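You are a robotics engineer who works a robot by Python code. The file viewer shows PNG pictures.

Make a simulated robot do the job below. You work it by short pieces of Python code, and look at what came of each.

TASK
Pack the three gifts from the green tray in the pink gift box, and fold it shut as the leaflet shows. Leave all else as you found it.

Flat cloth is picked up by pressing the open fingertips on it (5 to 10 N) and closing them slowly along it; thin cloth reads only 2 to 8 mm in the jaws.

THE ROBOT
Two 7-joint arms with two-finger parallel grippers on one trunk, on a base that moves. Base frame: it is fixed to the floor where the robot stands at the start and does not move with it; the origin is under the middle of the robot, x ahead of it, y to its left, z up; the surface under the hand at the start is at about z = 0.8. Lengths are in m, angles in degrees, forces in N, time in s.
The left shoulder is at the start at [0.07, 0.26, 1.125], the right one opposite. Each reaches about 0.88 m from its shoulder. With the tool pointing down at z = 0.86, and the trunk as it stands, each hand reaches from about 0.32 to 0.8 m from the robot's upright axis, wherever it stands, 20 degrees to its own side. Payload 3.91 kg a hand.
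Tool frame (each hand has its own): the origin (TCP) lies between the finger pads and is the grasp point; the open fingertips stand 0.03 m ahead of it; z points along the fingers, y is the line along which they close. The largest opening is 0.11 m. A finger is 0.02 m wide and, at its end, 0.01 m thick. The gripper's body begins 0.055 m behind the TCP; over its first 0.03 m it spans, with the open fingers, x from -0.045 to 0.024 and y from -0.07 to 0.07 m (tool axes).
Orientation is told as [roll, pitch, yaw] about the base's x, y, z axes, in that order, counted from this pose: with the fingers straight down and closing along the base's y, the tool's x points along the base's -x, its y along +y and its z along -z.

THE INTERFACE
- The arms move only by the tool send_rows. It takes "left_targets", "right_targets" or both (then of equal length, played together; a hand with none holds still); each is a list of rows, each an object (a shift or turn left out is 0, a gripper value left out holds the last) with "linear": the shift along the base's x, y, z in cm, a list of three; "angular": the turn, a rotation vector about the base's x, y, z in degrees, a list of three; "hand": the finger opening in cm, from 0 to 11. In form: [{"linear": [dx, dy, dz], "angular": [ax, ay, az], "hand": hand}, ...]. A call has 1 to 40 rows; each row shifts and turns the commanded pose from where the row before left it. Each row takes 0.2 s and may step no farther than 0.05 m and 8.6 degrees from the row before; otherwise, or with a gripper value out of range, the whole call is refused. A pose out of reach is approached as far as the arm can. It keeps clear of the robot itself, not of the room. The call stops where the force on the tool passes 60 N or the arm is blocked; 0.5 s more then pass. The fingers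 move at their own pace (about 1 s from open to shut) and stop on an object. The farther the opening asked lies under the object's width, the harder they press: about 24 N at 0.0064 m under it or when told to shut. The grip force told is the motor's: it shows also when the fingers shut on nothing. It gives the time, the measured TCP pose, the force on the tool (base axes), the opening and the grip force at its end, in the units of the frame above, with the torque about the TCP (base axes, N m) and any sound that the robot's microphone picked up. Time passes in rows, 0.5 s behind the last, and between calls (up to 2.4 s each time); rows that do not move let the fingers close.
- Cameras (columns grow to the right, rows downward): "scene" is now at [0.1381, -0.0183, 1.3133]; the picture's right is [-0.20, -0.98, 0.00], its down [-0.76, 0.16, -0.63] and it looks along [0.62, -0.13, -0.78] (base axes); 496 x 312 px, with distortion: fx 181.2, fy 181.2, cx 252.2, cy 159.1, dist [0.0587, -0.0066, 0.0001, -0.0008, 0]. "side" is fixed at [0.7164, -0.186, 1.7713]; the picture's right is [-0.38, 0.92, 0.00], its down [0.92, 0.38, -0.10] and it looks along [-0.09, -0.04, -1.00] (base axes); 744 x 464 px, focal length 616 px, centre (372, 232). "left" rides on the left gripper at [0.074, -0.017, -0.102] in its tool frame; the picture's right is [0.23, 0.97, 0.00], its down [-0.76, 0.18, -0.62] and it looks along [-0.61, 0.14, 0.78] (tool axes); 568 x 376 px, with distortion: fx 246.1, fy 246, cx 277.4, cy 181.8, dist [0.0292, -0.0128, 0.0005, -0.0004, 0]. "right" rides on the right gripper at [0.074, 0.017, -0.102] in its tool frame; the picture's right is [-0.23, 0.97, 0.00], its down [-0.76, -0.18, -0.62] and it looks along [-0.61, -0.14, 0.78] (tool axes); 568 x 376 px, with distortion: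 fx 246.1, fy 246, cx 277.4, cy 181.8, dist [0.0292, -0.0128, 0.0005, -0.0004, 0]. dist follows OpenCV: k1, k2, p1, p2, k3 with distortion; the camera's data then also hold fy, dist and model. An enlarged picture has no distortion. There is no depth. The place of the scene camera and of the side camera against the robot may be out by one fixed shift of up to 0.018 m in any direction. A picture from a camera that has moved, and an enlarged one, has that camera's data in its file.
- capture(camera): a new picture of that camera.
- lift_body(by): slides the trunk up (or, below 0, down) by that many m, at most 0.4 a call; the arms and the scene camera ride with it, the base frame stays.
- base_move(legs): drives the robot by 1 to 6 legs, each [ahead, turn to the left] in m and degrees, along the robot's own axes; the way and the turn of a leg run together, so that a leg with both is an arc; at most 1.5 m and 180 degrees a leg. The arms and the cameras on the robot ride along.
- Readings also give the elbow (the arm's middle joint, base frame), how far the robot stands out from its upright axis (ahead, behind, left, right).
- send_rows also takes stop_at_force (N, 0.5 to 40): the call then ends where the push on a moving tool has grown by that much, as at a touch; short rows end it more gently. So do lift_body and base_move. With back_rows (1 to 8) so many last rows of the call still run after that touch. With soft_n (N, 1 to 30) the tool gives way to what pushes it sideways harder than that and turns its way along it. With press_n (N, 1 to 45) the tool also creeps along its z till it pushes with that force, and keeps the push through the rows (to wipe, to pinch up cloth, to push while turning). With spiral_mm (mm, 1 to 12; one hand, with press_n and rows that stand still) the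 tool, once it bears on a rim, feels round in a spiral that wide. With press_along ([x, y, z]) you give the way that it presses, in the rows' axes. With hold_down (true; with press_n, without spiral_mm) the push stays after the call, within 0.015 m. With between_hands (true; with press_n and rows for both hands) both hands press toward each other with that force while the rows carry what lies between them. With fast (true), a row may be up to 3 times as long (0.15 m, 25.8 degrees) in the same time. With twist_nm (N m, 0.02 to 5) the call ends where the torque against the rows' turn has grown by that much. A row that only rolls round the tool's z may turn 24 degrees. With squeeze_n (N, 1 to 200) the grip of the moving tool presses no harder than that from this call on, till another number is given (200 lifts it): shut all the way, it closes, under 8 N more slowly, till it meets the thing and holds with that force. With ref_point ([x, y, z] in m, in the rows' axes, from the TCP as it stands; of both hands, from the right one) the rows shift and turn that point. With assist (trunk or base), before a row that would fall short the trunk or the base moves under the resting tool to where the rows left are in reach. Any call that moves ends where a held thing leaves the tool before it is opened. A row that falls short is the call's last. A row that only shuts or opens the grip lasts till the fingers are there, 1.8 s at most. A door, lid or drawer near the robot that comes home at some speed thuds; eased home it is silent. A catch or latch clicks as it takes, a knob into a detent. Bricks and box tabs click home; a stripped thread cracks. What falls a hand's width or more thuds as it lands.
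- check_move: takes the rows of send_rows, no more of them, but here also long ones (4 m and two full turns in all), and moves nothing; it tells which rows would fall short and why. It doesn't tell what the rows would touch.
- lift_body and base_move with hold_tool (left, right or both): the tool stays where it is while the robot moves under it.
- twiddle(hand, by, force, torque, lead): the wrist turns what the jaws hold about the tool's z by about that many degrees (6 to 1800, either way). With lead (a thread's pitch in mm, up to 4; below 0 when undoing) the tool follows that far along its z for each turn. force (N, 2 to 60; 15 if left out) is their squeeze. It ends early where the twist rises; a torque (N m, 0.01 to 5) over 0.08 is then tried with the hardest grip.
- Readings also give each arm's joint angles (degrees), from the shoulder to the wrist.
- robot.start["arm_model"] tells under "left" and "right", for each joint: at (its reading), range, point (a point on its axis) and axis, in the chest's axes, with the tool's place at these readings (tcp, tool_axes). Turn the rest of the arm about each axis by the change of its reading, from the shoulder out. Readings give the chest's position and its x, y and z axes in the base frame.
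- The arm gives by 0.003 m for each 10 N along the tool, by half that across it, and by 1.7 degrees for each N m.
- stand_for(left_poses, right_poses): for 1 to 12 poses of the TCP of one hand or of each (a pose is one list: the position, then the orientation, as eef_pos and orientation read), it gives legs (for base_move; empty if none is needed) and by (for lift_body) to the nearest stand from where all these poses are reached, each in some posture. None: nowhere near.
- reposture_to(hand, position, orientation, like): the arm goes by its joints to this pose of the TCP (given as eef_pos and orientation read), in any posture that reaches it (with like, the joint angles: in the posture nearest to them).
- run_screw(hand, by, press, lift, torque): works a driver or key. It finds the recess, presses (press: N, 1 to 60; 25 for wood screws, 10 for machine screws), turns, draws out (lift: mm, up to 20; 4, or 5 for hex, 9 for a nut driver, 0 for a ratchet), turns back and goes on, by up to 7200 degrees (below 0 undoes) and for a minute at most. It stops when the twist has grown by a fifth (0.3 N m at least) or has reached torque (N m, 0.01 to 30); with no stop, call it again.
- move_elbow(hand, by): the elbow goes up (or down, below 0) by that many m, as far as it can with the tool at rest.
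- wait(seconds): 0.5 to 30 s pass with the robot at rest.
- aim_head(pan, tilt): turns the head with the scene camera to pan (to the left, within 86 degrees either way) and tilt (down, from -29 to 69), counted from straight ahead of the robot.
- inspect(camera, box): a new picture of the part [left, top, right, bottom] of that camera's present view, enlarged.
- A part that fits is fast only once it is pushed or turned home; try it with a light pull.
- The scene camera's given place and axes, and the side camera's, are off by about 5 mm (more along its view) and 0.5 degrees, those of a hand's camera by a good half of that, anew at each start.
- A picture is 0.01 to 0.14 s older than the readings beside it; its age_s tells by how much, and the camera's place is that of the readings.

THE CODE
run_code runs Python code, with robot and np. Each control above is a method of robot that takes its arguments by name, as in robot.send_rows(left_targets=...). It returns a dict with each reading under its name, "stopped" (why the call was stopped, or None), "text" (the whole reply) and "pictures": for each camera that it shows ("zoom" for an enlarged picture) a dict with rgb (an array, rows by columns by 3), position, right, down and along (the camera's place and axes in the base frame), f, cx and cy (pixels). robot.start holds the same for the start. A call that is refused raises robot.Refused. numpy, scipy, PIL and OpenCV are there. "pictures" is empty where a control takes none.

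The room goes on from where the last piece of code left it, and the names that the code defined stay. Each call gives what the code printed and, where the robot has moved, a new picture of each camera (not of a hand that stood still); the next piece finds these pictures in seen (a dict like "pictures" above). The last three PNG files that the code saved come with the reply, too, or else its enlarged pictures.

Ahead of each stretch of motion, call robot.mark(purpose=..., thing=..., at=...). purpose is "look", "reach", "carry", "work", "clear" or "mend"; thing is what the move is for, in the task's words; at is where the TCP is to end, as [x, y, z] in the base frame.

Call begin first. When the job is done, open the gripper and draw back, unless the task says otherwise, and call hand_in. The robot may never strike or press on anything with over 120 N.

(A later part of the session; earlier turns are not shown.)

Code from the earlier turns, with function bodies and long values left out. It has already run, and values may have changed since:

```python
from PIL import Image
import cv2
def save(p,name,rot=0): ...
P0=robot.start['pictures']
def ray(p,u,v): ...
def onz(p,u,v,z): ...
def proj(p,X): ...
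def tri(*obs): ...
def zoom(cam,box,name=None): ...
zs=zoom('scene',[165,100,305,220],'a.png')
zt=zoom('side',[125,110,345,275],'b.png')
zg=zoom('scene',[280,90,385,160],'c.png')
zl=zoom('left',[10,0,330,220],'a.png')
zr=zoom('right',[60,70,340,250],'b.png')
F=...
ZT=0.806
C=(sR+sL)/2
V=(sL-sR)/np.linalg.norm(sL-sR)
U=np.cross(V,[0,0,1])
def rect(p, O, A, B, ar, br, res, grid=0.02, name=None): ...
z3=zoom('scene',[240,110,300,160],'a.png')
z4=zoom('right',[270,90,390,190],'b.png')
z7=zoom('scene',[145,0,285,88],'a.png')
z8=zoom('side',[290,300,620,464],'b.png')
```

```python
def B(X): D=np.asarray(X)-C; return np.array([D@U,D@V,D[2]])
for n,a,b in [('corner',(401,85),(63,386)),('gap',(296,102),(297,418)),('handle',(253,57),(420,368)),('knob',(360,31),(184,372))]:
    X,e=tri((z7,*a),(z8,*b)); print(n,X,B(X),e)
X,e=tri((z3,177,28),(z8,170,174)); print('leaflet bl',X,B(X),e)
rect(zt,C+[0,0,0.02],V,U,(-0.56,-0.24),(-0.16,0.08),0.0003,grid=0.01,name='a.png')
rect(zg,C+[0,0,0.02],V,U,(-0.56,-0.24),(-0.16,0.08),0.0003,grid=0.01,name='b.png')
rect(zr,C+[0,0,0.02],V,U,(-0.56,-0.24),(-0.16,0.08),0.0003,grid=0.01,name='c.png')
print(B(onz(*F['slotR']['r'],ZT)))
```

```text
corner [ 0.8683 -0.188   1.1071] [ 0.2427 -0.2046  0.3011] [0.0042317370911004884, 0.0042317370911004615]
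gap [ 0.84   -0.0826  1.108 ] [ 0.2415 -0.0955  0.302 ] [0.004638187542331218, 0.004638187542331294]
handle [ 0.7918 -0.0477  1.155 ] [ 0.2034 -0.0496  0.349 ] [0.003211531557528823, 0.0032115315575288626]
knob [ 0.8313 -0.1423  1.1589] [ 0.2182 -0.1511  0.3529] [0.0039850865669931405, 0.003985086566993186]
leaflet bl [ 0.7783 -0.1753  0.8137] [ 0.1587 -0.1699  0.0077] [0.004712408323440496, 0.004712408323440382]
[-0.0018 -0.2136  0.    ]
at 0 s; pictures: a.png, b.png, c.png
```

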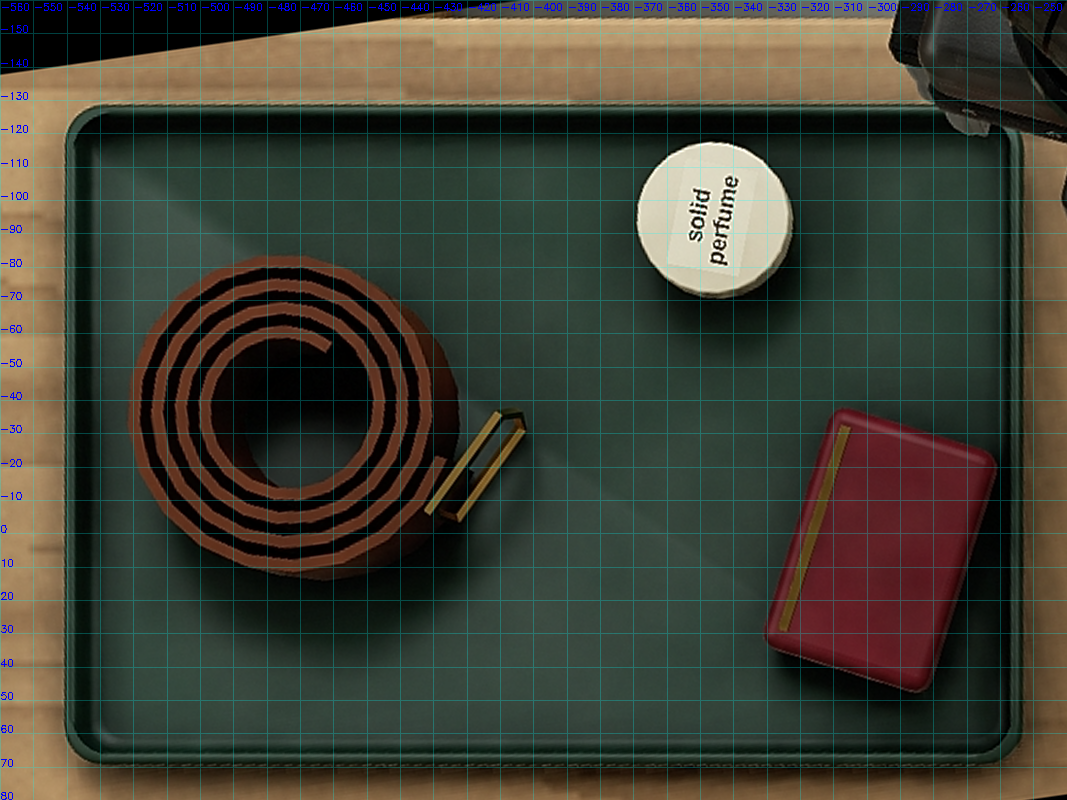

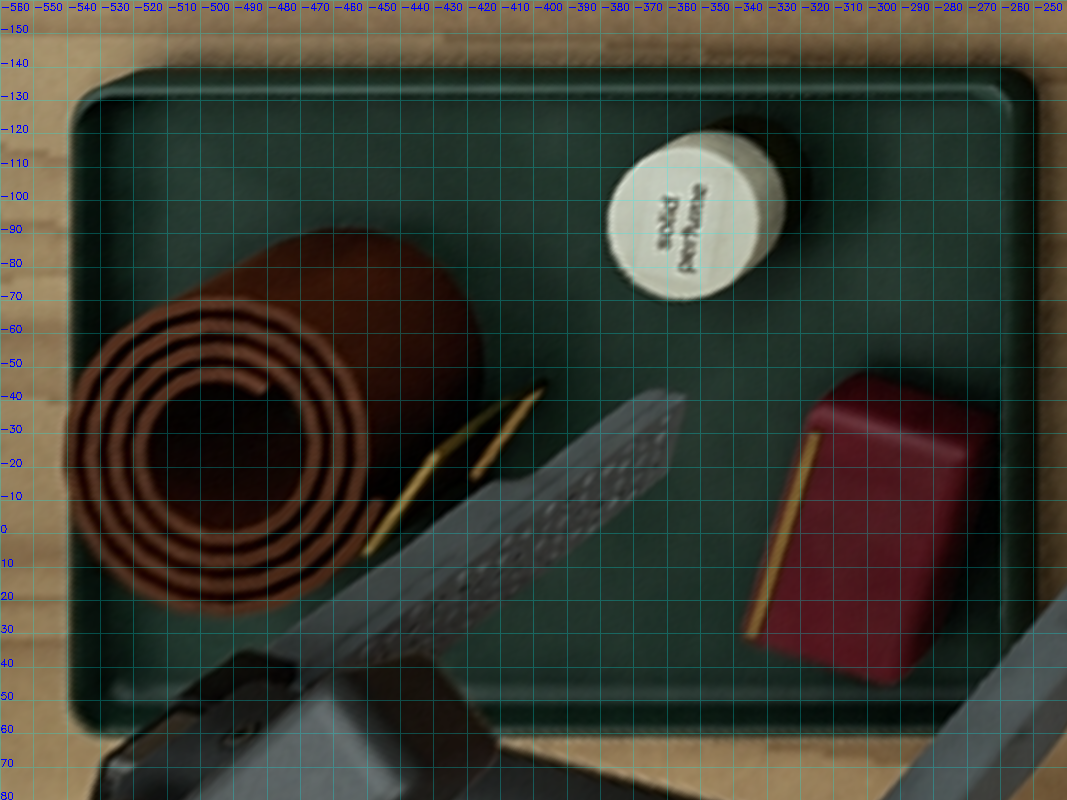

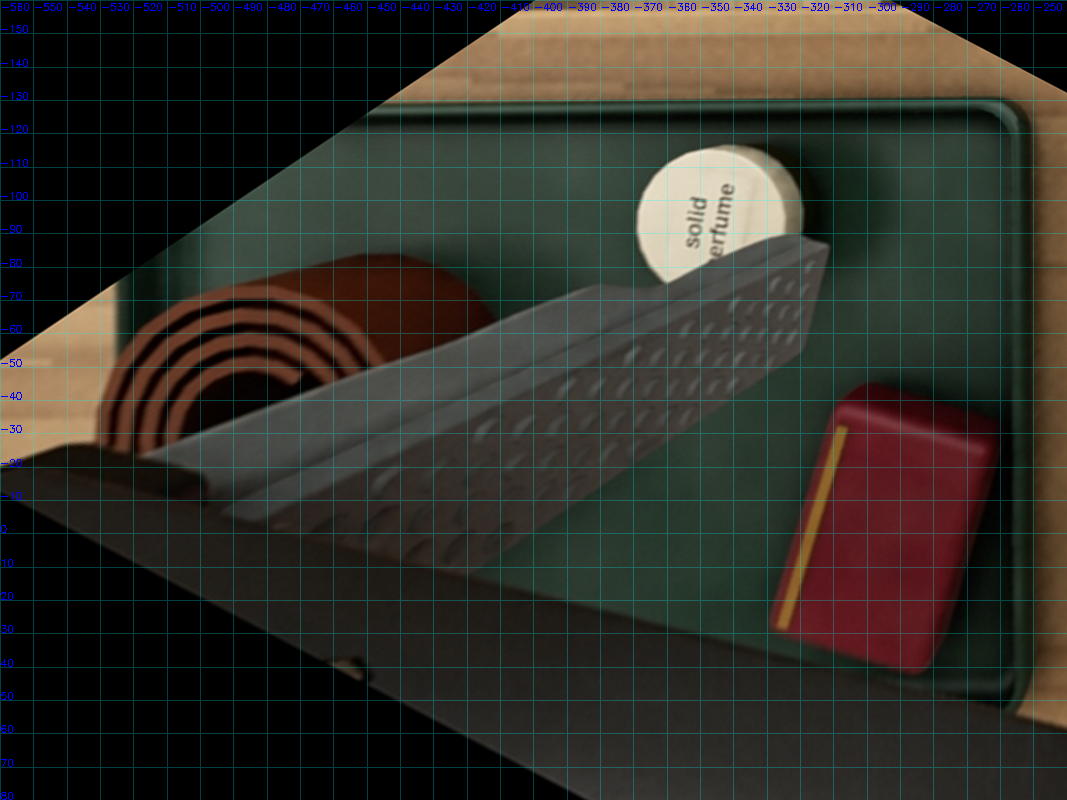

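```python
from scipy.spatial.transform import Rotation as Ro, Slerp
R0=np.diag([-1.,1,-1]); YB=np.degrees(np.arctan2(U[1],U[0]))
def Rrpy(r,p,y): return Ro.from_euler('xyz',[r,p,y],degrees=True).as_matrix()@R0
def rpy(R): return Ro.from_matrix(R@R0.T).as_euler('xyz',degrees=True)
def Rax(ax,deg): return Ro.from_rotvec(np.radians(deg)*np.asarray(ax,float)).as_matrix()
def W(u,v,z): p=C+u*U+v*V; return np.array([p[0],p[1],z])
S=dict(robot.start); G={'left':11.0,'right':11.0}
def pose(h): return np.array(S[h+'_eef_pos'],float),Rrpy(*S[h+'_orientation'])
def show(h=None):
    for k in ([h] if h else ['left','right']):
        print(k,'pos',np.array(S[k+'_eef_pos']),'uv',B(S[k+'_eef_pos'])[:2],'rpy',S[k+'_orientation'],'F',S[k+'_wrist_force'],'M',S[k+'_moment'],'w',S[k+'_gripper_width'],'ff',S[k+'_finger_force'],'q',S[k+'_joint angles'],'elbow',S[k+'_elbow'])
    print('t',S['t'],'stopped',S['stopped'],[l for l in S['text'].split('\n') if 'sound' in l.lower() or 'hear' in l.lower() or 'click' in l.lower()])
def traj(h,wps,v=0.035,w=7.5,blend=0.03,n=None,start=None):
    """wps: (pos,R,grip). rounded corners, eased ends -> list of (pos,R,grip)"""
    p,R=start or pose(h); g=G[h]; Ps=[p];Rs=[R];Gs=[g]
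    for a,b,c in wps:
        Ps.append(Ps[-1] if a is None else np.array(a,float)); Rs.append(Rs[-1] if b is None else b); Gs.append(Gs[-1] if c is None else c)
    T=[0]
    for i in range(1,len(Ps)):
        T.append(T[-1]+max(np.linalg.norm(Ps[i]-Ps[i-1])/v,np.degrees(Ro.from_matrix(Rs[i]@Rs[i-1].T).magnitude())/w,1e-3))
    T=np.array(T); Ps=np.array(Ps); sl=Slerp(T,Ro.from_matrix(np.array(Rs)))
    N=n or int(np.ceil(T[-1]+2))
    sp=np.minimum(1,np.minimum(np.arange(1,N+1),np.arange(N,0,-1))/3.); ts=np.cumsum(sp)/sp.sum()*T[-1]
    out=[]
    for t in ts:
        t=min(t,T[-1]); b=min(blend/v,t,T[-1]-t); tt=np.clip(t+np.linspace(-b,b,15),0,T[-1])
        out.append((np.stack([np.interp(tt,T,Ps[:,k]) for k in range(3)],1).mean(0),sl(tt).mean().as_matrix(),float(np.interp(t,T,Gs))))
    return out
def rows(h,tr,start=None):
    p,R=start or pose(h); out=[]; g0=G[h]
    for a,b,g in tr:
        r={'linear':[float(x) for x in (a-p)*100],'angular':[float(x) for x in np.degrees(Ro.from_matrix(b@R.T).as_rotvec())]}
        if g is not None and abs(g-g0)>1e-6: r['hand']=float(g); g0=g
        out.append(r); p,R=a,b
    return out
def send(**kw):
    global S
    r=robot.send_rows(**kw); S.update(r)
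    for h in G:
        for x in kw.get(h+'_targets') or []:
            if 'hand' in x: G[h]=x['hand']
    return r
def go(h,wps,v=0.035,w=7.5,blend=0.03,n=None,extra=[],**kw):
    rs=rows(h,traj(h,wps,v,w,blend,n))+extra
    for i in range(0,len(rs),40):
        r=send(**{h+'_targets':rs[i:i+40]},**kw)
        if r['stopped']: break
    show(h); return r
def chk(h,wps,start=None):
    tr=[];p,R=start or pose(h)
    for a,b,c in wps:
        p=p if a is None else np.array(a,float); R=R if b is None else b; tr.append((p,R,None))
    r=robot.check_move(**{h+'_targets':rows(h,tr)}); print(r['text']); return r
def grip(h,g,**kw):
    r=send(**{h+'_targets':[{'hand':g}]},**kw); show(h); return r
def mark(p,t,at): robot.mark(purpose=p,thing=t,at=[float(x) for x in at])
RY=lambda y:Rrpy(0,0,y)
r=chk('right',[(W(-.094,-.347,.89),RY(YB),7),(W(-.094,-.347,.843),None,7),(W(-.094,-.347,.9),None,7),(W(-.027,.05,.89),None,7),(W(-.027,.05,.84),None,7),
 (W(.003,-.296,.9),RY(87),7),(W(.003,-.296,.843),None,7),(W(.024,.05,.84),RY(YB),7),(W(-.035,-.47,.9),RY(59),7),(W(-.035,-.47,.843),None,7),(W(0,-.05,.84),RY(YB+90),7),(W(.135,0,.834),None,7)])
print(r.keys())
```

```text
right hand would fall short: row 9, 10, 12 (row 9: joint 3 at its end (1 is at the shoulder); short by 0.01 m and 1.0 degrees; the last pose is in reach with the trunk moved by -0.05 m; with assist the robot looks for a place from which the rows are in reach)
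dict_keys(['stopped', 'text', 'right hand would fall short', 'pictures'])
at 0 s; pictures: scene, side
```

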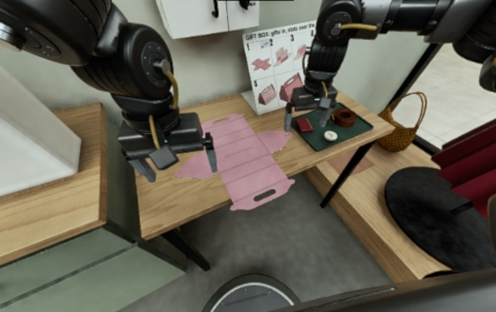

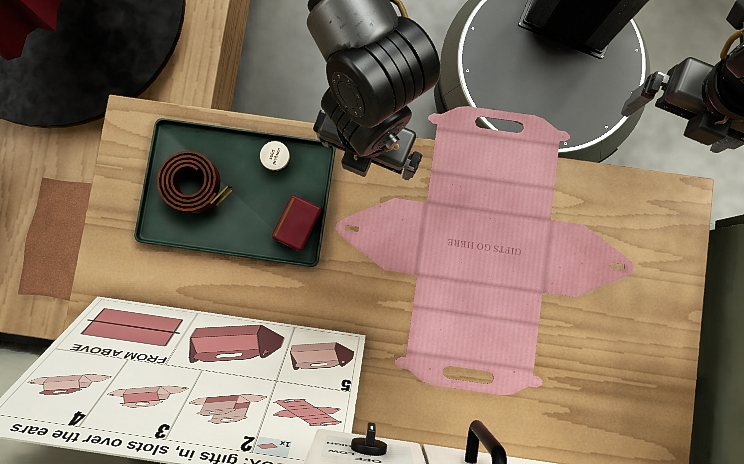

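```python
AM=robot.start['arm_model']
def fk(h,q):
    m=AM[h]; R=np.eye(3); t=np.zeros(3); pts=[];axs=[]
    for i in range(7):
        a=np.array(m['axis'][i]);a/=np.linalg.norm(a); p=np.array(m['point'][i])
        pts.append(R@p+t); axs.append(R@a)
        Ri=Rax(a,q[i]-m['at'][i]); t=t+R@(p-Ri@p); R=R@Ri
    return R@np.array(m['tcp'])+t,R@np.array(m['tool_axes']).T,np.array(pts),np.array(axs)
from scipy.optimize import least_squares
def ik(h,p,R,q0,chest=None,head=0,wm=0.02):
    chest=np.array(S['chest position']) if chest is None else np.array(chest)
    Rz=Rax([0,0,1],head); pl=Rz.T@(p-chest); Rl=Rz.T@R; rg=np.array(AM[h]['range']); mid=rg.mean(1); hw=(rg[:,1]-rg[:,0])/2
    def f(q):
        a,b,_,_=fk(h,q); return np.r_[(a-pl)*10,Ro.from_matrix(b@Rl.T).as_rotvec()*2,wm*((q-mid)/hw)**4]
    s=least_squares(f,np.clip(q0,rg[:,0]+.1,rg[:,1]-.1),bounds=(rg[:,0],rg[:,1]),x_scale=50,max_nfev=80)
    e=f(s.x); return s.x.round(0),round(np.linalg.norm(e[:3])/10,4),round(np.degrees(np.linalg.norm(e[3:6])/2),1)
PS=[(W(-.035,-.47,.89),RY(59)),(W(-.035,-.47,.843),RY(59)),(W(.135,0,.834),RY(YB+90)),(W(-.08,0,.95),RY(YB+90)),(W(.024,.05,.89),RY(YB))]
print(robot.stand_for(right_poses=[[float(x) for x in list(p)+list(rpy(R))] for p,R in PS])['text'])
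for ch in ([0,0,1.125],[0.05,0,1.125],[0.1,0,1.125],[0.05,0,1.2],[0.05,0,1.08]):
    print(ch)
    for p,R in PS: print('  ',ik('right',p,R,[109,33,-105,96,-80,15,80],ch))
```

```text
legs: [[0.075, 0.0], [0.0, 15.0]]
by: -0.1
[0, 0, 1.125]
   (array([  99.,   24., -147.,   25.,  -68.,   51.,   39.]), np.float64(0.0031), np.float64(1.3))
   (array([  94.,   24., -147.,   23.,  -63.,   51.,   43.]), np.float64(0.0021), np.float64(0.8))
   (array([  93.,  -19., -147.,   24.,  -52.,   50.,   49.]), np.float64(0.0163), np.float64(6.0))
   (array([ 119.,    7., -117.,  100.,  -62.,   24.,   78.]), np.float64(0.0), np.float64(0.0))
   (array([ 105.,   -9., -118.,   61.,  -69.,   28.,  148.]), np.float64(0.0), np.float64(0.0))
[0.05, 0, 1.125]
   (array([ 106.,   38., -131.,   52.,  -72.,   29.,   45.]), np.float64(0.0), np.float64(0.0))
   (array([ 100.,   38., -127.,   50.,  -71.,   25.,   45.]), np.float64(0.0), np.float64(0.0))
   (array([  96.,  -19., -145.,   33.,  -55.,   49.,   52.]), np.float64(0.0001), np.float64(0.0))
   (array([ 121.,    9., -115.,  112.,  -61.,   21.,   88.]), np.float64(0.0), np.float64(0.0))
   (array([ 106.,   -5., -113.,   78.,  -69.,   21.,  159.]), np.float64(0.0), np.float64(0.0))
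[0.1, 0, 1.125]
   (array([ 112.,   48., -129.,   72.,  -72.,   21.,   54.]), np.float64(0.0), np.float64(0.0))
   (array([ 104.,   49., -125.,   71.,  -70.,   16.,   53.]), np.float64(0.0), np.float64(0.0))
   (array([  99.,   -9., -122.,   55.,  -66.,   26.,   53.]), np.float64(0.0), np.float64(0.0))
   (array([ 122.,    9., -112.,  122.,  -60.,   18.,   98.]), np.float64(0.0), np.float64(0.0))
   (array([ 107.,   -2., -110.,   92.,  -69.,   16.,  170.]), np.float64(0.0), np.float64(0.0))
[0.05, 0, 1.2]
   (array([  96.,   38., -124.,   48.,  -69.,   23.,   44.]), np.float64(0.0), np.float64(0.0))
   (array([  89.,   37., -120.,   43.,  -68.,   21.,   41.]), np.float64(0.0), np.float64(0.0))
   (array([  86.,  -21., -147.,   24.,  -54.,   46.,   49.]), np.float64(0.0031), np.float64(1.1))
   (array([ 110.,    8., -116.,  111.,  -61.,   11.,   87.]), np.float64(0.0), np.float64(0.0))
   (array([  96.,   -5., -113.,   74.,  -69.,   12.,  156.]), np.float64(0.0), np.float64(0.0))
[0.05, 0, 1.08]
   (array([ 112.,   36., -137.,   52.,  -74.,   34.,   45.]), np.float64(0.0), np.float64(0.0))
   (array([ 106.,   38., -131.,   52.,  -72.,   29.,   45.]), np.float64(0.0), np.float64(0.0))
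   (array([ 102.,  -19., -144.,   36.,  -57.,   51.,   51.]), np.float64(0.0001), np.float64(0.0))
   (array([ 126.,    9., -114.,  111.,  -61.,   28.,   87.]), np.float64(0.0), np.float64(0.0))
   (array([ 112.,   -5., -114.,   79.,  -69.,   27.,  160.]), np.float64(0.0), np.float64(0.0))
at 0 s; pictures: scene, side
```

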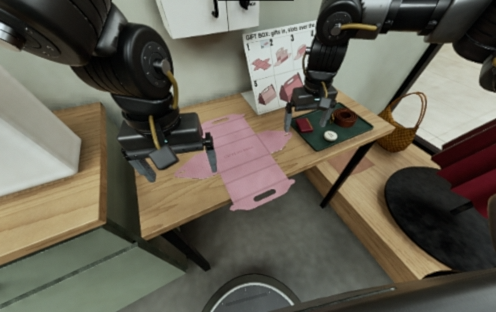

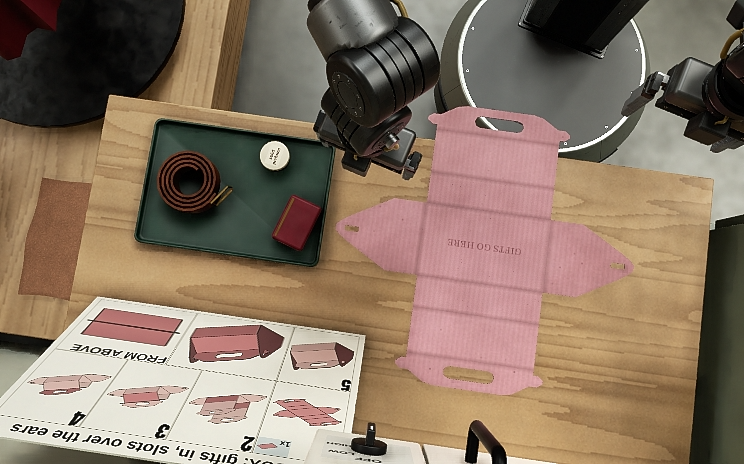

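```python
mark('reach','gift (perfume tin)',W(-.094,-.347,.843))
r=robot.base_move(legs=[[0.075,0]]); S.update(r); print(r['text'])
for p,R in [(W(-.08,.26,.97),RY(-75.6)),(W(-.08,.2,.835),RY(-75.6)),(W(-.08,.04,.95),RY(-75.6))]: print(ik('left',p,R,[119,14,-100,110,-70,20,120]))
```

```text
t: 1.7
left_eef_pos: [0.4527, 0.0803, 1.028]
left_orientation: [0.0, -0.2, 0.2]
left_wrist_force: [-0.3, -0.4, -0.2]
left_moment: [0.03, -0.03, -0.03]
left_gripper_width: 0.1097
left_finger_force: 0.1
left_joint angles: [119.7, 14.0, -89.3, 125.5, -78.7, 27.9, -155.6]
left_elbow: [0.4685, 0.3241, 1.3107]
right_eef_pos: [0.6212, -0.2684, 0.9478]
right_orientation: [0.0, -0.1, 0.0]
right_wrist_force: [-0.1, -0.1, 1.2]
right_moment: [0.01, -0.02, -0.02]
right_gripper_width: 0.1101
right_finger_force: 0.1
right_joint angles: [109.5, 33.4, -105.7, 96.0, -83.7, 15.6, 151.3]
right_elbow: [0.4616, -0.4409, 1.2287]
trunk travel left (down, up): [-0.635, 0.305]
robot x, y, heading: [0.0764, -0.002, -0.2]
stands out: [0.598, 0.284, 0.387, 0.519]
chest position: [0.0732, -0.0002, 1.1249]
chest axes: [[1.0, 0.0017, 0.002], [-0.0017, 1.0, 0.0], [-0.002, 0.0, 1.0]]
head pan, tilt: [-11.7, 50.9]
(array([ 128.,   26., -114.,  139.,  -61.,   18.,  125.]), np.float64(0.0), np.float64(0.0))
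(array([ 106.,   14., -118.,  129.,  -62.,   -2.,  125.]), np.float64(0.0), np.float64(0.0))
(array([ 120.,   -5., -109.,  105.,  -61.,   23.,  126.]), np.float64(0.0), np.float64(0.0))
at 2 s; pictures: scene, right, left, side
```

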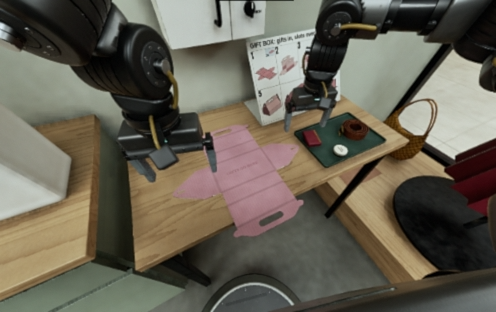

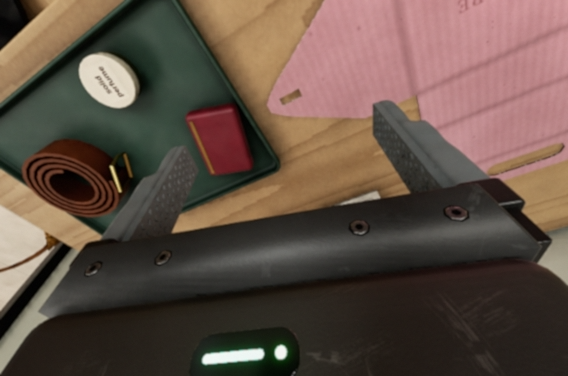

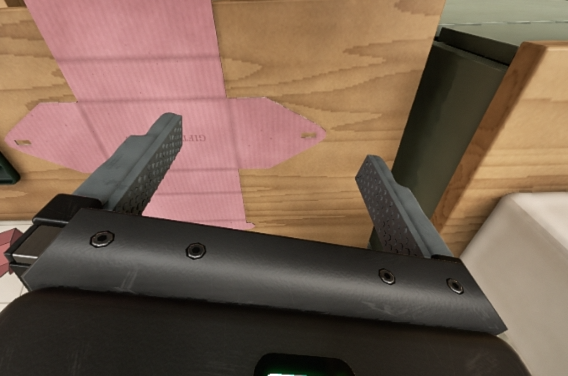

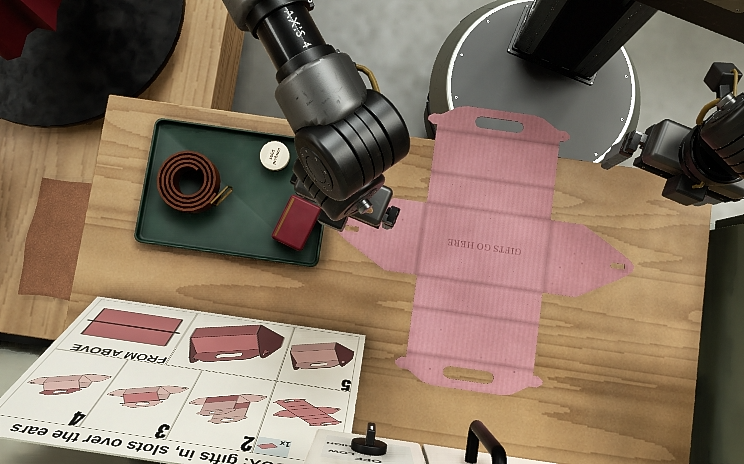

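```python
zr2=zoom('right',[10,20,320,230])
rect(zr2,C+[0,0,0.02],V,U,(-0.56,-0.24),(-0.16,0.08),0.0003,grid=0.01,name='a.png')
rect(seen['right'],C,V,U,(-0.28,0.12),(-0.12,0.24),0.0005,name='b.png')
rect(seen['left'],C,V,U,(-0.26,0.26),(-0.26,0.26),0.0005,name='c.png')
```

```text
at 2 s; pictures: a.png, b.png, c.png
```

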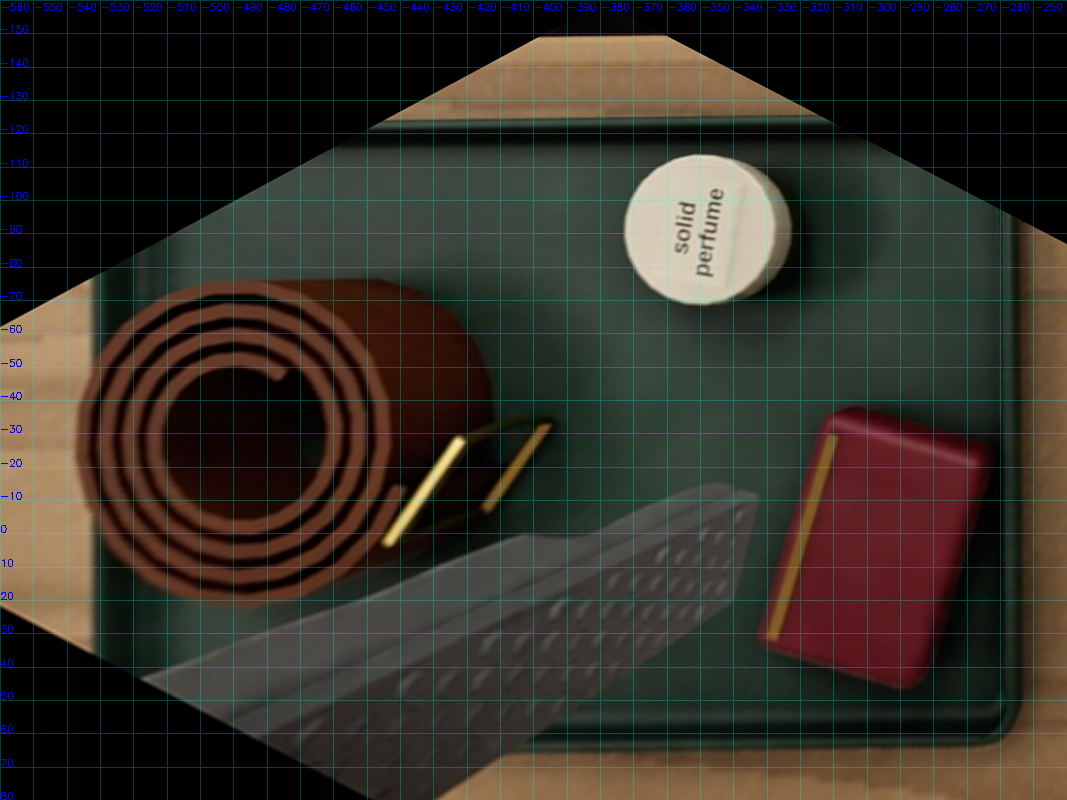

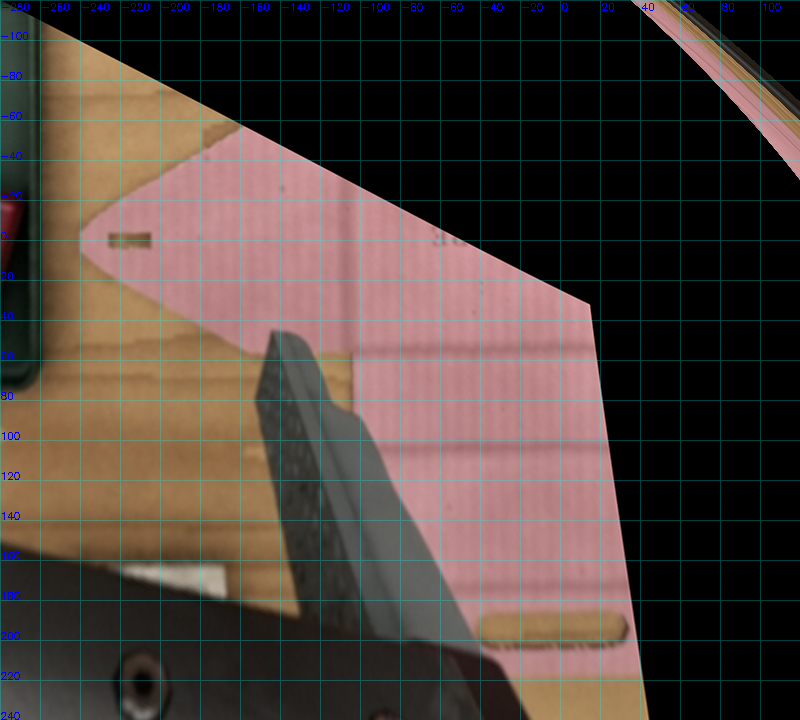

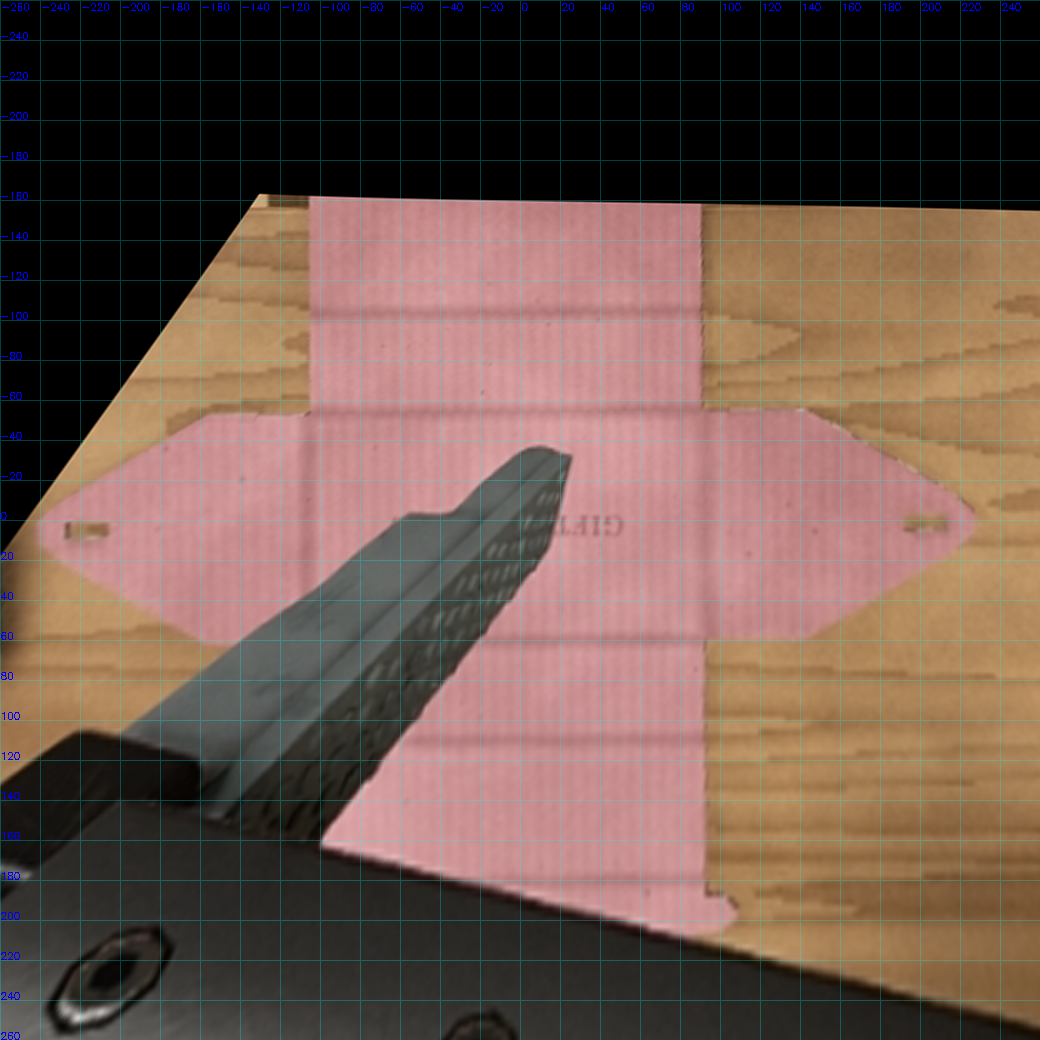

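```python
def go2(wl,wr,v=0.035,w=7.5,blend=0.03,**kw):
    n=max(len(traj('left',wl,v,w,blend)),len(traj('right',wr,v,w,blend)))
    a=rows('left',traj('left',wl,v,w,blend,n)); b=rows('right',traj('right',wr,v,w,blend,n))
    for i in range(0,n,40):
        r=send(left_targets=a[i:i+40],right_targets=b[i:i+40],**kw)
        if r['stopped']: break
    show(); return r
mark('reach','gift (wallet)',W(.003,-.298,.843))
r=go2([(W(-.07,.27,.99),RY(88),None)],[(W(.003,-.298,.90),RY(70),8.4),(W(.003,-.298,.868),RY(87.3),8.4)])
zz=zoom('right',[130,60,450,270],'a.png')
rect(zz,C+[0,0,0.02],V,U,(-0.36,-0.24),(-0.06,0.08),0.0002,grid=0.01,name='b.png')
```

```text
left pos [0.4477 0.1952 0.9874] uv [-0.0695  0.2711] rpy [-0.1, 0.2, 87.8] F [0.1, 0.7, 0.4] M [-0.01, -0.01, 0.03] w 0.1097 ff 0.2 q [126.1, 30.7, -107.1, 138.5, -67.9, 21.7, -75.0] elbow [0.4235, 0.4306, 1.3184]
right pos [ 0.6621 -0.3378  0.8647] uv [ 0.0057 -0.2984] rpy [0.0, -0.1, 87.6] F [0.3, 0.4, 0.1] M [0.0, 0.03, -0.01] w 0.0839 ff 0.1 q [109.3, 33.2, -127.8, 85.2, -64.3, 18.2, 53.3] elbow [0.4625, -0.4436, 1.2141]
t 5.0 stopped None []
at 5 s; pictures: scene, right, left, side, a.png, b.png
```

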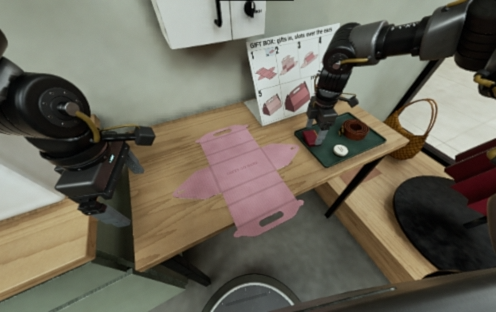

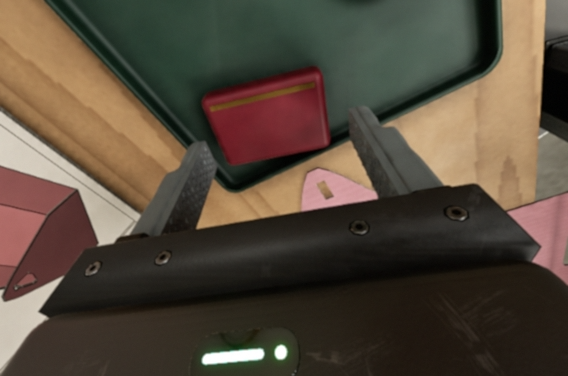

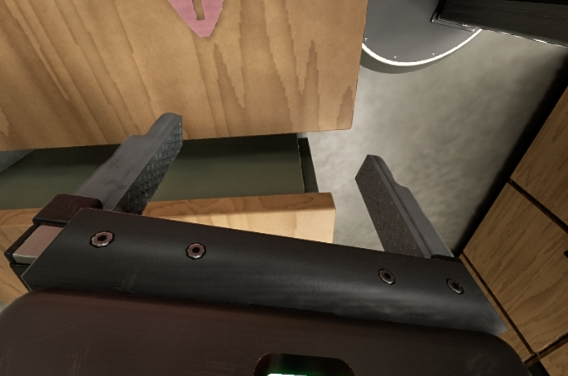

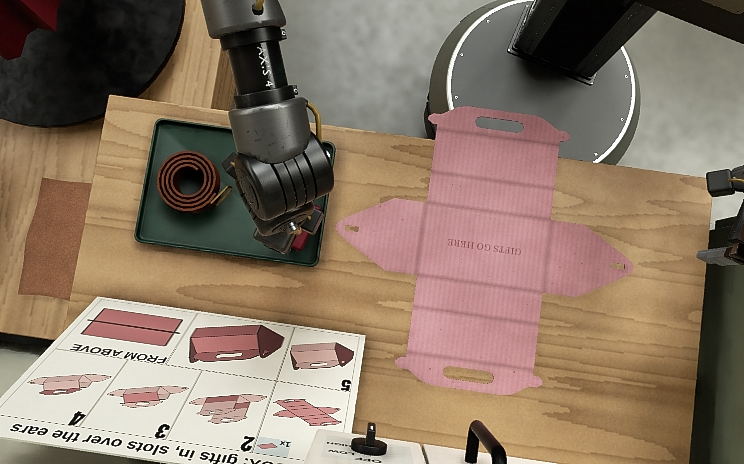

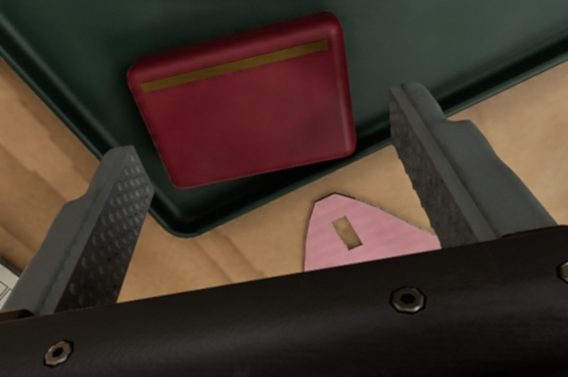

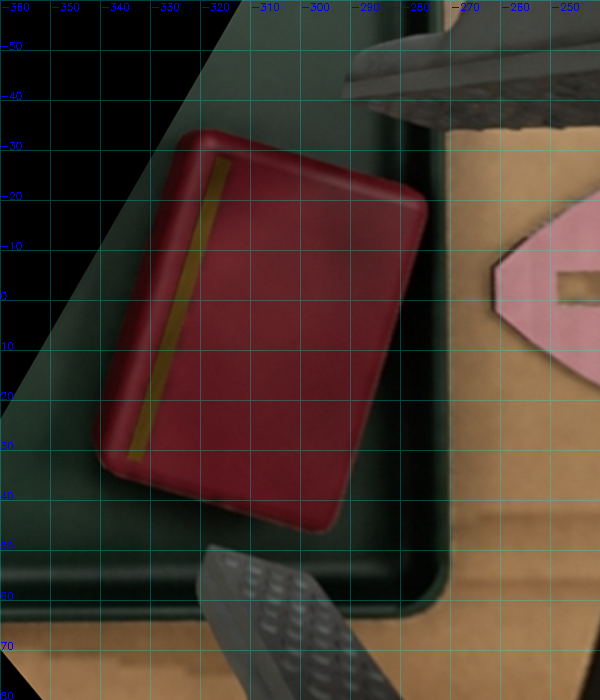

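```python
p,R=pose('right'); w=S['right_gripper_width']
za=zoom('right',[175,125,250,175]); zb2=zoom('right',[325,95,400,145])
for z,s,n in ((za,-1,'a.png'),(zb2,1,'b.png')):
    im=z['rgb'].copy()
    for x in (-.01,.01):
        for y in (0,.01):
            uv=proj(z,p+R@np.array([x,s*(w/2+y),.03])); print(n,x,y,uv); cv2.circle(im,tuple(int(round(a)) for a in uv),2,(255,255,0),-1)
    Image.fromarray(im).save(n)
print(za['f'],B(za['position']),R.T@(za['position']-p))
```

```text
a.png -0.01 0 [331.9776 316.1901]
a.png -0.01 0.01 [226.7432 337.1337]
a.png 0.01 0 [241.5442 121.4819]
a.png 0.01 0.01 [128.8477 145.8676]
b.png -0.01 0 [167.2004 350.2875]
b.png -0.01 0.01 [291.8493 325.4801]
b.png 0.01 0 [151.8997 122.2809]
b.png 0.01 0.01 [287.2555  92.992 ]
1854.5 [-0.0321 -0.3636  0.1634] [ 0.0731  0.0173 -0.1048]
at 5 s; pictures: a.png, b.png
```

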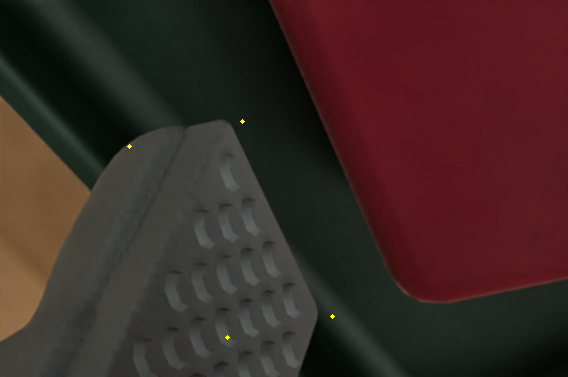

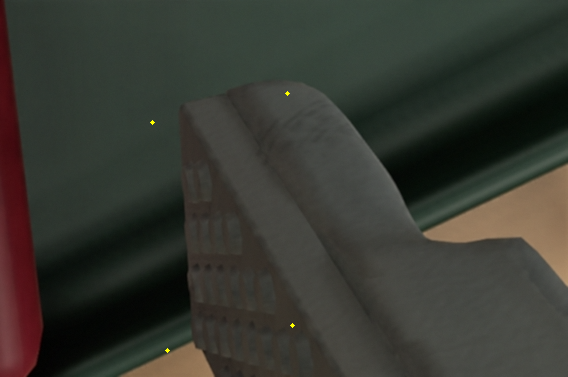

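```python
r=robot.capture(camera='right'); print(r.keys(), r['text'])
TC={}
def camR(p):
    M=np.stack([p['right'],p['down'],p['along']],1); u,_,vt=np.linalg.svd(M); return u@vt
for h in ('left','right'):
    p=np.array(robot.start[h+'_eef_pos']); R=Rrpy(*robot.start[h+'_orientation']); c=P0[h]
    TC[h]=(R.T@(c['position']-p),R.T@camR(c)); print(h,TC[h])
def pose_of(h,c):
    R=camR(c)@TC[h][1].T; return c['position']-R@TC[h][0],R
def pose(h): return pose_of(h,robot.capture(camera=h)['pictures'][h])
for h in G: p,R=pose(h); print(h,p,B(p),rpy(R))
p,R=pose('right')
for z,s in ((za,-1),(zb2,1)):
    for x in (-.01,.01): print(proj(z,p+R@np.array([x,s*(w/2),.03])))
```

```text
dict_keys(['stopped', 'text', 'taken', 'pictures']) taken
left (array([ 0.0734, -0.0158, -0.102 ]), array([[ 0.2237, -0.764 , -0.6052],
       [ 0.9747,  0.175 ,  0.1394],
       [-0.0005, -0.621 ,  0.7838]]))
right (array([ 0.0752,  0.0181, -0.1011]), array([[-0.2276, -0.7623, -0.6058],
       [ 0.9738, -0.1785, -0.1413],
       [-0.0004, -0.6221,  0.7829]]))
left [0.4482 0.1955 0.9865] [-0.0689  0.2713  0.1805] [-0.0921  0.0045 87.944 ]
right [ 0.6629 -0.3358  0.8684] [ 0.007  -0.2967  0.0624] [ 0.0051 -0.0677 87.5847]
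[324.9767 360.336 ]
[233.0843 167.2386]
[169.5055 396.3037]
[154.3415 169.8358]
at 5 s; pictures: none, as the robot has not moved
```

```python
TC['left']=(np.array([.074,-.017,-.102]),TC['left'][1]); TC['right']=(np.array([.074,.017,-.102]),TC['right'][1])
def meas(h):
    p1,R1=pose_of(h,robot.capture(camera=h)['pictures'][h]); p2=np.array(S[h+'_eef_pos']); R2=Rrpy(*S[h+'_orientation'])
    return (p1+p2)/2,Ro.from_matrix([R1,R2]).mean().as_matrix()
EST={h:meas(h) for h in G}
def pose(h): return EST[h][0].copy(),EST[h][1].copy()
def send(**kw):
    r=robot.send_rows(**kw); S.update(r)
    for h in G:
        rs=kw.get(h+'_targets')
        if not rs: continue
        p,R=EST[h]
        for x in rs:
            if 'hand' in x: G[h]=x['hand']
            p=p+np.array(x.get('linear',[0,0,0]))/100; R=Ro.from_rotvec(np.radians(x.get('angular',[0,0,0]))).as_matrix()@R
        pm,Rm=meas(h); d=pm-p
        k=1 if (r['stopped'] or np.linalg.norm(d)>0.004 or 'press_n' in kw or 'soft_n' in kw) else 0.4
        print(h,'meas-cmd mm',(d*1000).round(1))
        EST[h]=(p+k*d,Ro.from_matrix([R,Rm]).mean(weights=[1-k+1e-9,k]).as_matrix())
    return r
r=go('right',[(W(.005,-.298,.841),RY(87.3),None)],v=0.01,stop_at_force=5)
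if not r['stopped']: r=grip('right',0,squeeze_n=14)
print(r['text'])
```

```text
right meas-cmd mm [-0.8 -0.6 11.5]
right pos [ 0.6604 -0.3385  0.8519] uv [ 0.0039 -0.2987] rpy [-0.1, 0.0, 87.5] F [0.4, -0.1, 0.3] M [-0.01, -0.04, 0.0] w 0.0839 ff 0.3 q [106.0, 34.2, -123.9, 84.3, -66.5, 15.4, 52.0] elbow [0.4631, -0.4508, 1.1939]
t 6.6 stopped stopped in row 5 (right hand): the force on the tool changed by as much as was asked; the commanded pose now lies on the row's line, as far along as the tool got []
t: 6.6
left_eef_pos: [0.4472, 0.1952, 0.9876]
left_orientation: [-0.1, 0.2, 87.8]
left_wrist_force: [0.8, 0.1, 0.0]
left_moment: [0.06, 0.01, 0.0]
left_gripper_width: 0.1097
left_finger_force: 0.1
left_joint angles: [126.2, 30.8, -107.0, 138.4, -68.0, 21.9, -75.0]
left_elbow: [0.4235, 0.4306, 1.3184]
right_eef_pos: [0.6604, -0.3385, 0.8519]
right_orientation: [-0.1, 0.0, 87.5]
right_wrist_force: [0.4, -0.1, 0.3]
right_moment: [-0.01, -0.04, 0.0]
right_gripper_width: 0.0839
right_finger_force: 0.3
right_joint angles: [106.0, 34.2, -123.9, 84.3, -66.5, 15.4, 52.0]
right_elbow: [0.4631, -0.4508, 1.1939]
right joints allow a turn about the tool's z of: [120.0, -230.0]
trunk travel left (down, up): [-0.634, 0.306]
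robot x, y, heading: [0.0765, -0.002, -0.2]
stands out: [0.643, 0.284, 0.5, 0.535]
chest position: [0.0744, -0.001, 1.1247]
chest axes: [[1.0, 0.0017, 0.0], [-0.0017, 1.0, -0.0001], [0.0, 0.0001, 1.0]]
head pan, tilt: [-11.7, 50.9]
stopped in row 5 (right hand): the force on the tool changed by as much as was asked; the commanded pose now lies on the row's line, as far along as the tool got
at 7 s; pictures: scene, right, side
```

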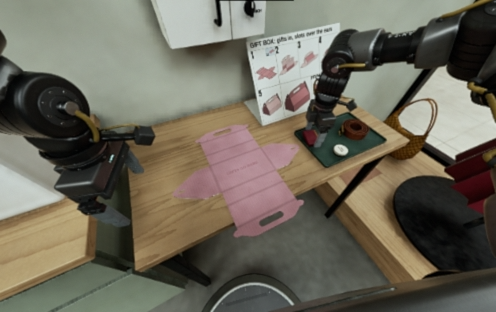

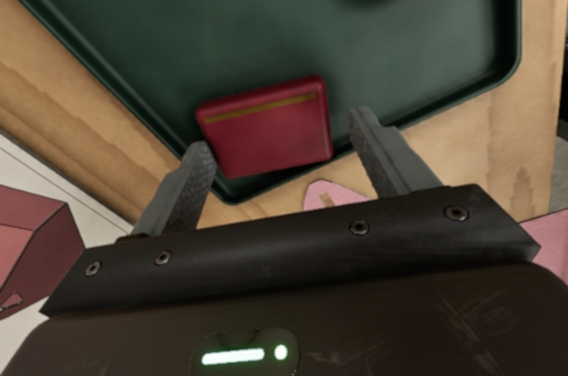

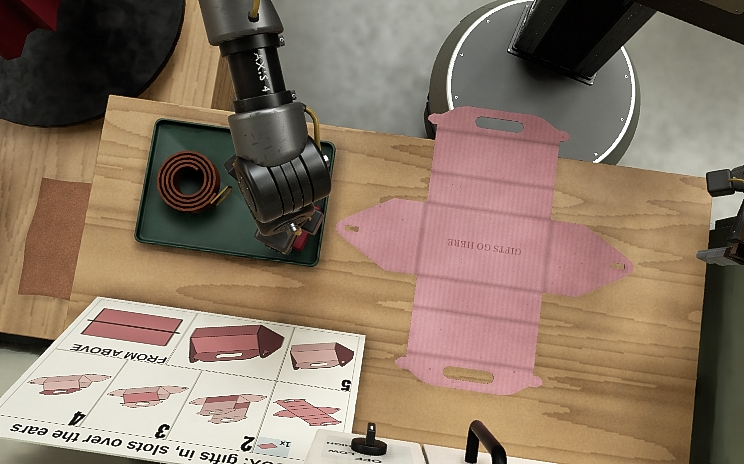

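```python
zz=zoom('right',[140,60,400,230],'a.png')
z1=zoom('scene',[295,110,355,155],'b.png')
z2=zoom('side',[245,200,345,275],'c.png')
print(EST['right'][0],B(EST['right'][0]))
```

```text
[ 0.6605 -0.3382  0.8525] [ 0.004  -0.2984  0.0465]
at 7 s; pictures: a.png, b.png, c.png
```

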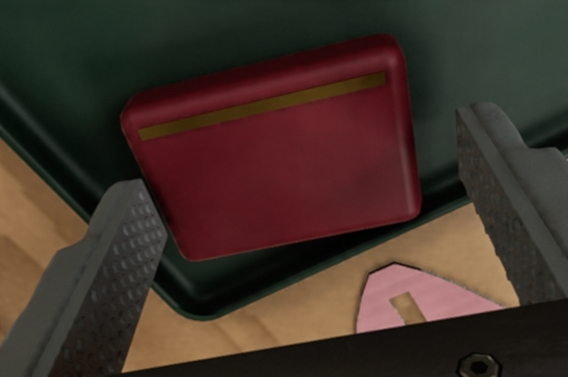

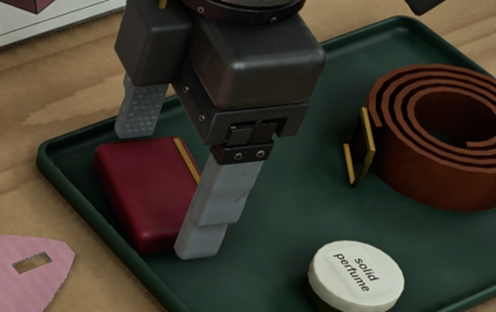

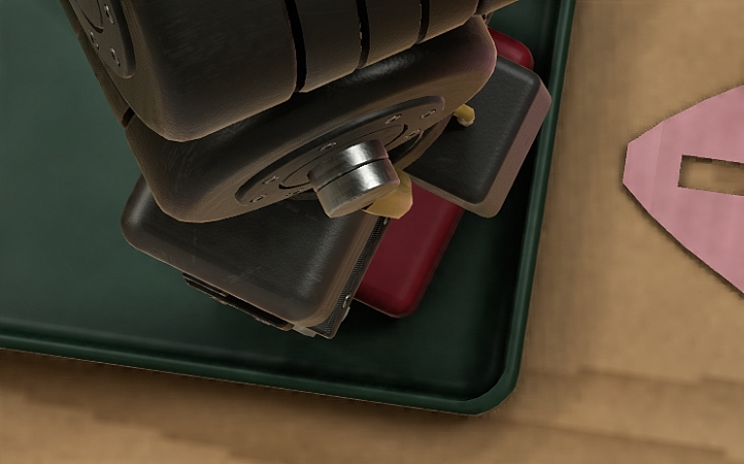

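```python
def toolcam(h,z,off=None):
    o=TC[h][0] if off is None else off; M=TC[h][1]
    d=dict(z); d.update(position=o,right=M[:,0],down=M[:,1],along=M[:,2]); return d
obs=[(za,(228,118),(.01,-.042,.03)),(za,(318,312),(-.01,-.042,.03)),(zb2,(180,104),(.01,.042,.03)),(zb2,(195,346),(-.01,.042,.03)),
     (zr,(249,157),(.01,-.055,.03)),(zr,(279,208),(-.01,-.055,.03)),(z4,(444,52),(.01,.055,.03)),(z4,(444,167),(-.01,.055,.03))]
def f(o): return np.concatenate([(proj(toolcam('right',z,o),X)-uv)/z['f']*150 for z,uv,X in obs])
s=least_squares(f,TC['right'][0]); print(s.x,f(s.x).round(2))
DO={'right':s.x-TC['right'][0],'left':np.zeros(3)}
def cal(h,z,k=1):
    d=dict(z); R=camR(z)@TC[h][1].T; d['position']=z['position']+k*R@DO[h]; return d
# slot centre seen from three poses
for k in (0,1):
    X,e=tri((cal('right',zr,k),494.5,185),(cal('right',zz,k),407,309)); print(k,'slot',B(X),X[2],e)
    X,e=tri((cal('right',zr,k),322,231),(cal('right',zz,k),385,78)); print(k,'zip',B(X),X[2],e)
    X,e=tri((cal('right',zr,k),353,307),(cal('right',zz,k),139,135)); print(k,'zip',B(X),X[2],e)
p,R=pose('right')
for uv,z in (((145,178),.818),((165,225),.818),((415,140),.818),((55,200),.815),((55,185),.815)):
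    X=onz(cal('right',zz),*uv,z); print(uv,B(X),R.T@(X-p))
```

```text
[ 0.0701  0.0162 -0.1004] [-0.14 -0.45  0.23  0.19 -0.14 -0.05 -0.26 -0.38  0.25 -0.39 -0.16  0.43
  0.17 -0.22  0.04  0.93]
0 slot [ 0.0037 -0.2155 -0.0096] 0.7964423111876521 [0.0005449706599407365, 0.0005449706599408127]
0 zip [-0.0279 -0.3121  0.0129] 0.8188587710521232 [0.0006263290259025667, 0.0006263290259026099]
0 zip [ 0.0348 -0.3317  0.0126] 0.8185769768571687 [0.00045198436885966753, 0.00045198436885966753]
1 slot [ 0.0044 -0.2163 -0.0065] 0.7994639604680793 [0.0004693735958186847, 0.0004693735958189019]
1 zip [-0.0266 -0.3107  0.0161] 0.8221062176307696 [0.00018886425292055238, 0.0001888642529204569]
1 zip [ 0.0338 -0.3295  0.0165] 0.8224833313631966 [0.0004825959443379238, 0.00048259594433811736]
(145, 178) [ 0.0438 -0.3174  0.012 ] [ 0.0066 -0.0434  0.0346]
(165, 225) [ 0.049 -0.302  0.012] [-0.0096 -0.044   0.0346]
(415, 140) [-0.0266 -0.29    0.012 ] [0.0009 0.0319 0.0344]
(55, 200) [ 0.0735 -0.3241  0.009 ] [ 0.0044 -0.0738  0.0377]
(55, 185) [ 0.0697 -0.3278  0.009 ] [ 0.009  -0.0712  0.0377]
at 7 s; pictures: none, as the robot has not moved
```

```python
p,R=pose('right'); q=p+R@np.array([0,-.005,0])
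mark('reach','gift (wallet)',[q[0],q[1],.838])
r=go('right',[(q+[0,0,.001],None,None),([q[0],q[1],.838],None,None)],v=0.006,blend=0,stop_at_force=5)
if not r['stopped']: r=grip('right',0,squeeze_n=14)
```

```text
right meas-cmd mm [1.2 0.4 0.2]
right pos [ 0.6669 -0.3391  0.8374] uv [ 0.01   -0.3009] rpy [0.0, 0.0, 86.9] F [0.4, -0.2, -0.2] M [0.04, 0.01, -0.01] w 0.0839 ff 0.1 q [104.0, 33.4, -123.9, 82.1, -65.6, 15.0, 51.6] elbow [0.4717, -0.446, 1.1841]
t 8.2 stopped None []
right meas-cmd mm [ 1.   0.3 -0.1]
right pos [ 0.6672 -0.339   0.8371] uv [ 0.0103 -0.3009] rpy [0.0, 0.0, 86.9] F [-0.8, 0.0, 0.1] M [0.04, -0.02, 0.0] w 0.0755 ff 13.7 q [104.0, 33.3, -123.9, 81.9, -65.5, 15.1, 51.6] elbow [0.4699, -0.4481, 1.1865]
t 9.2 stopped None []
at 9 s; pictures: scene, right, side
```

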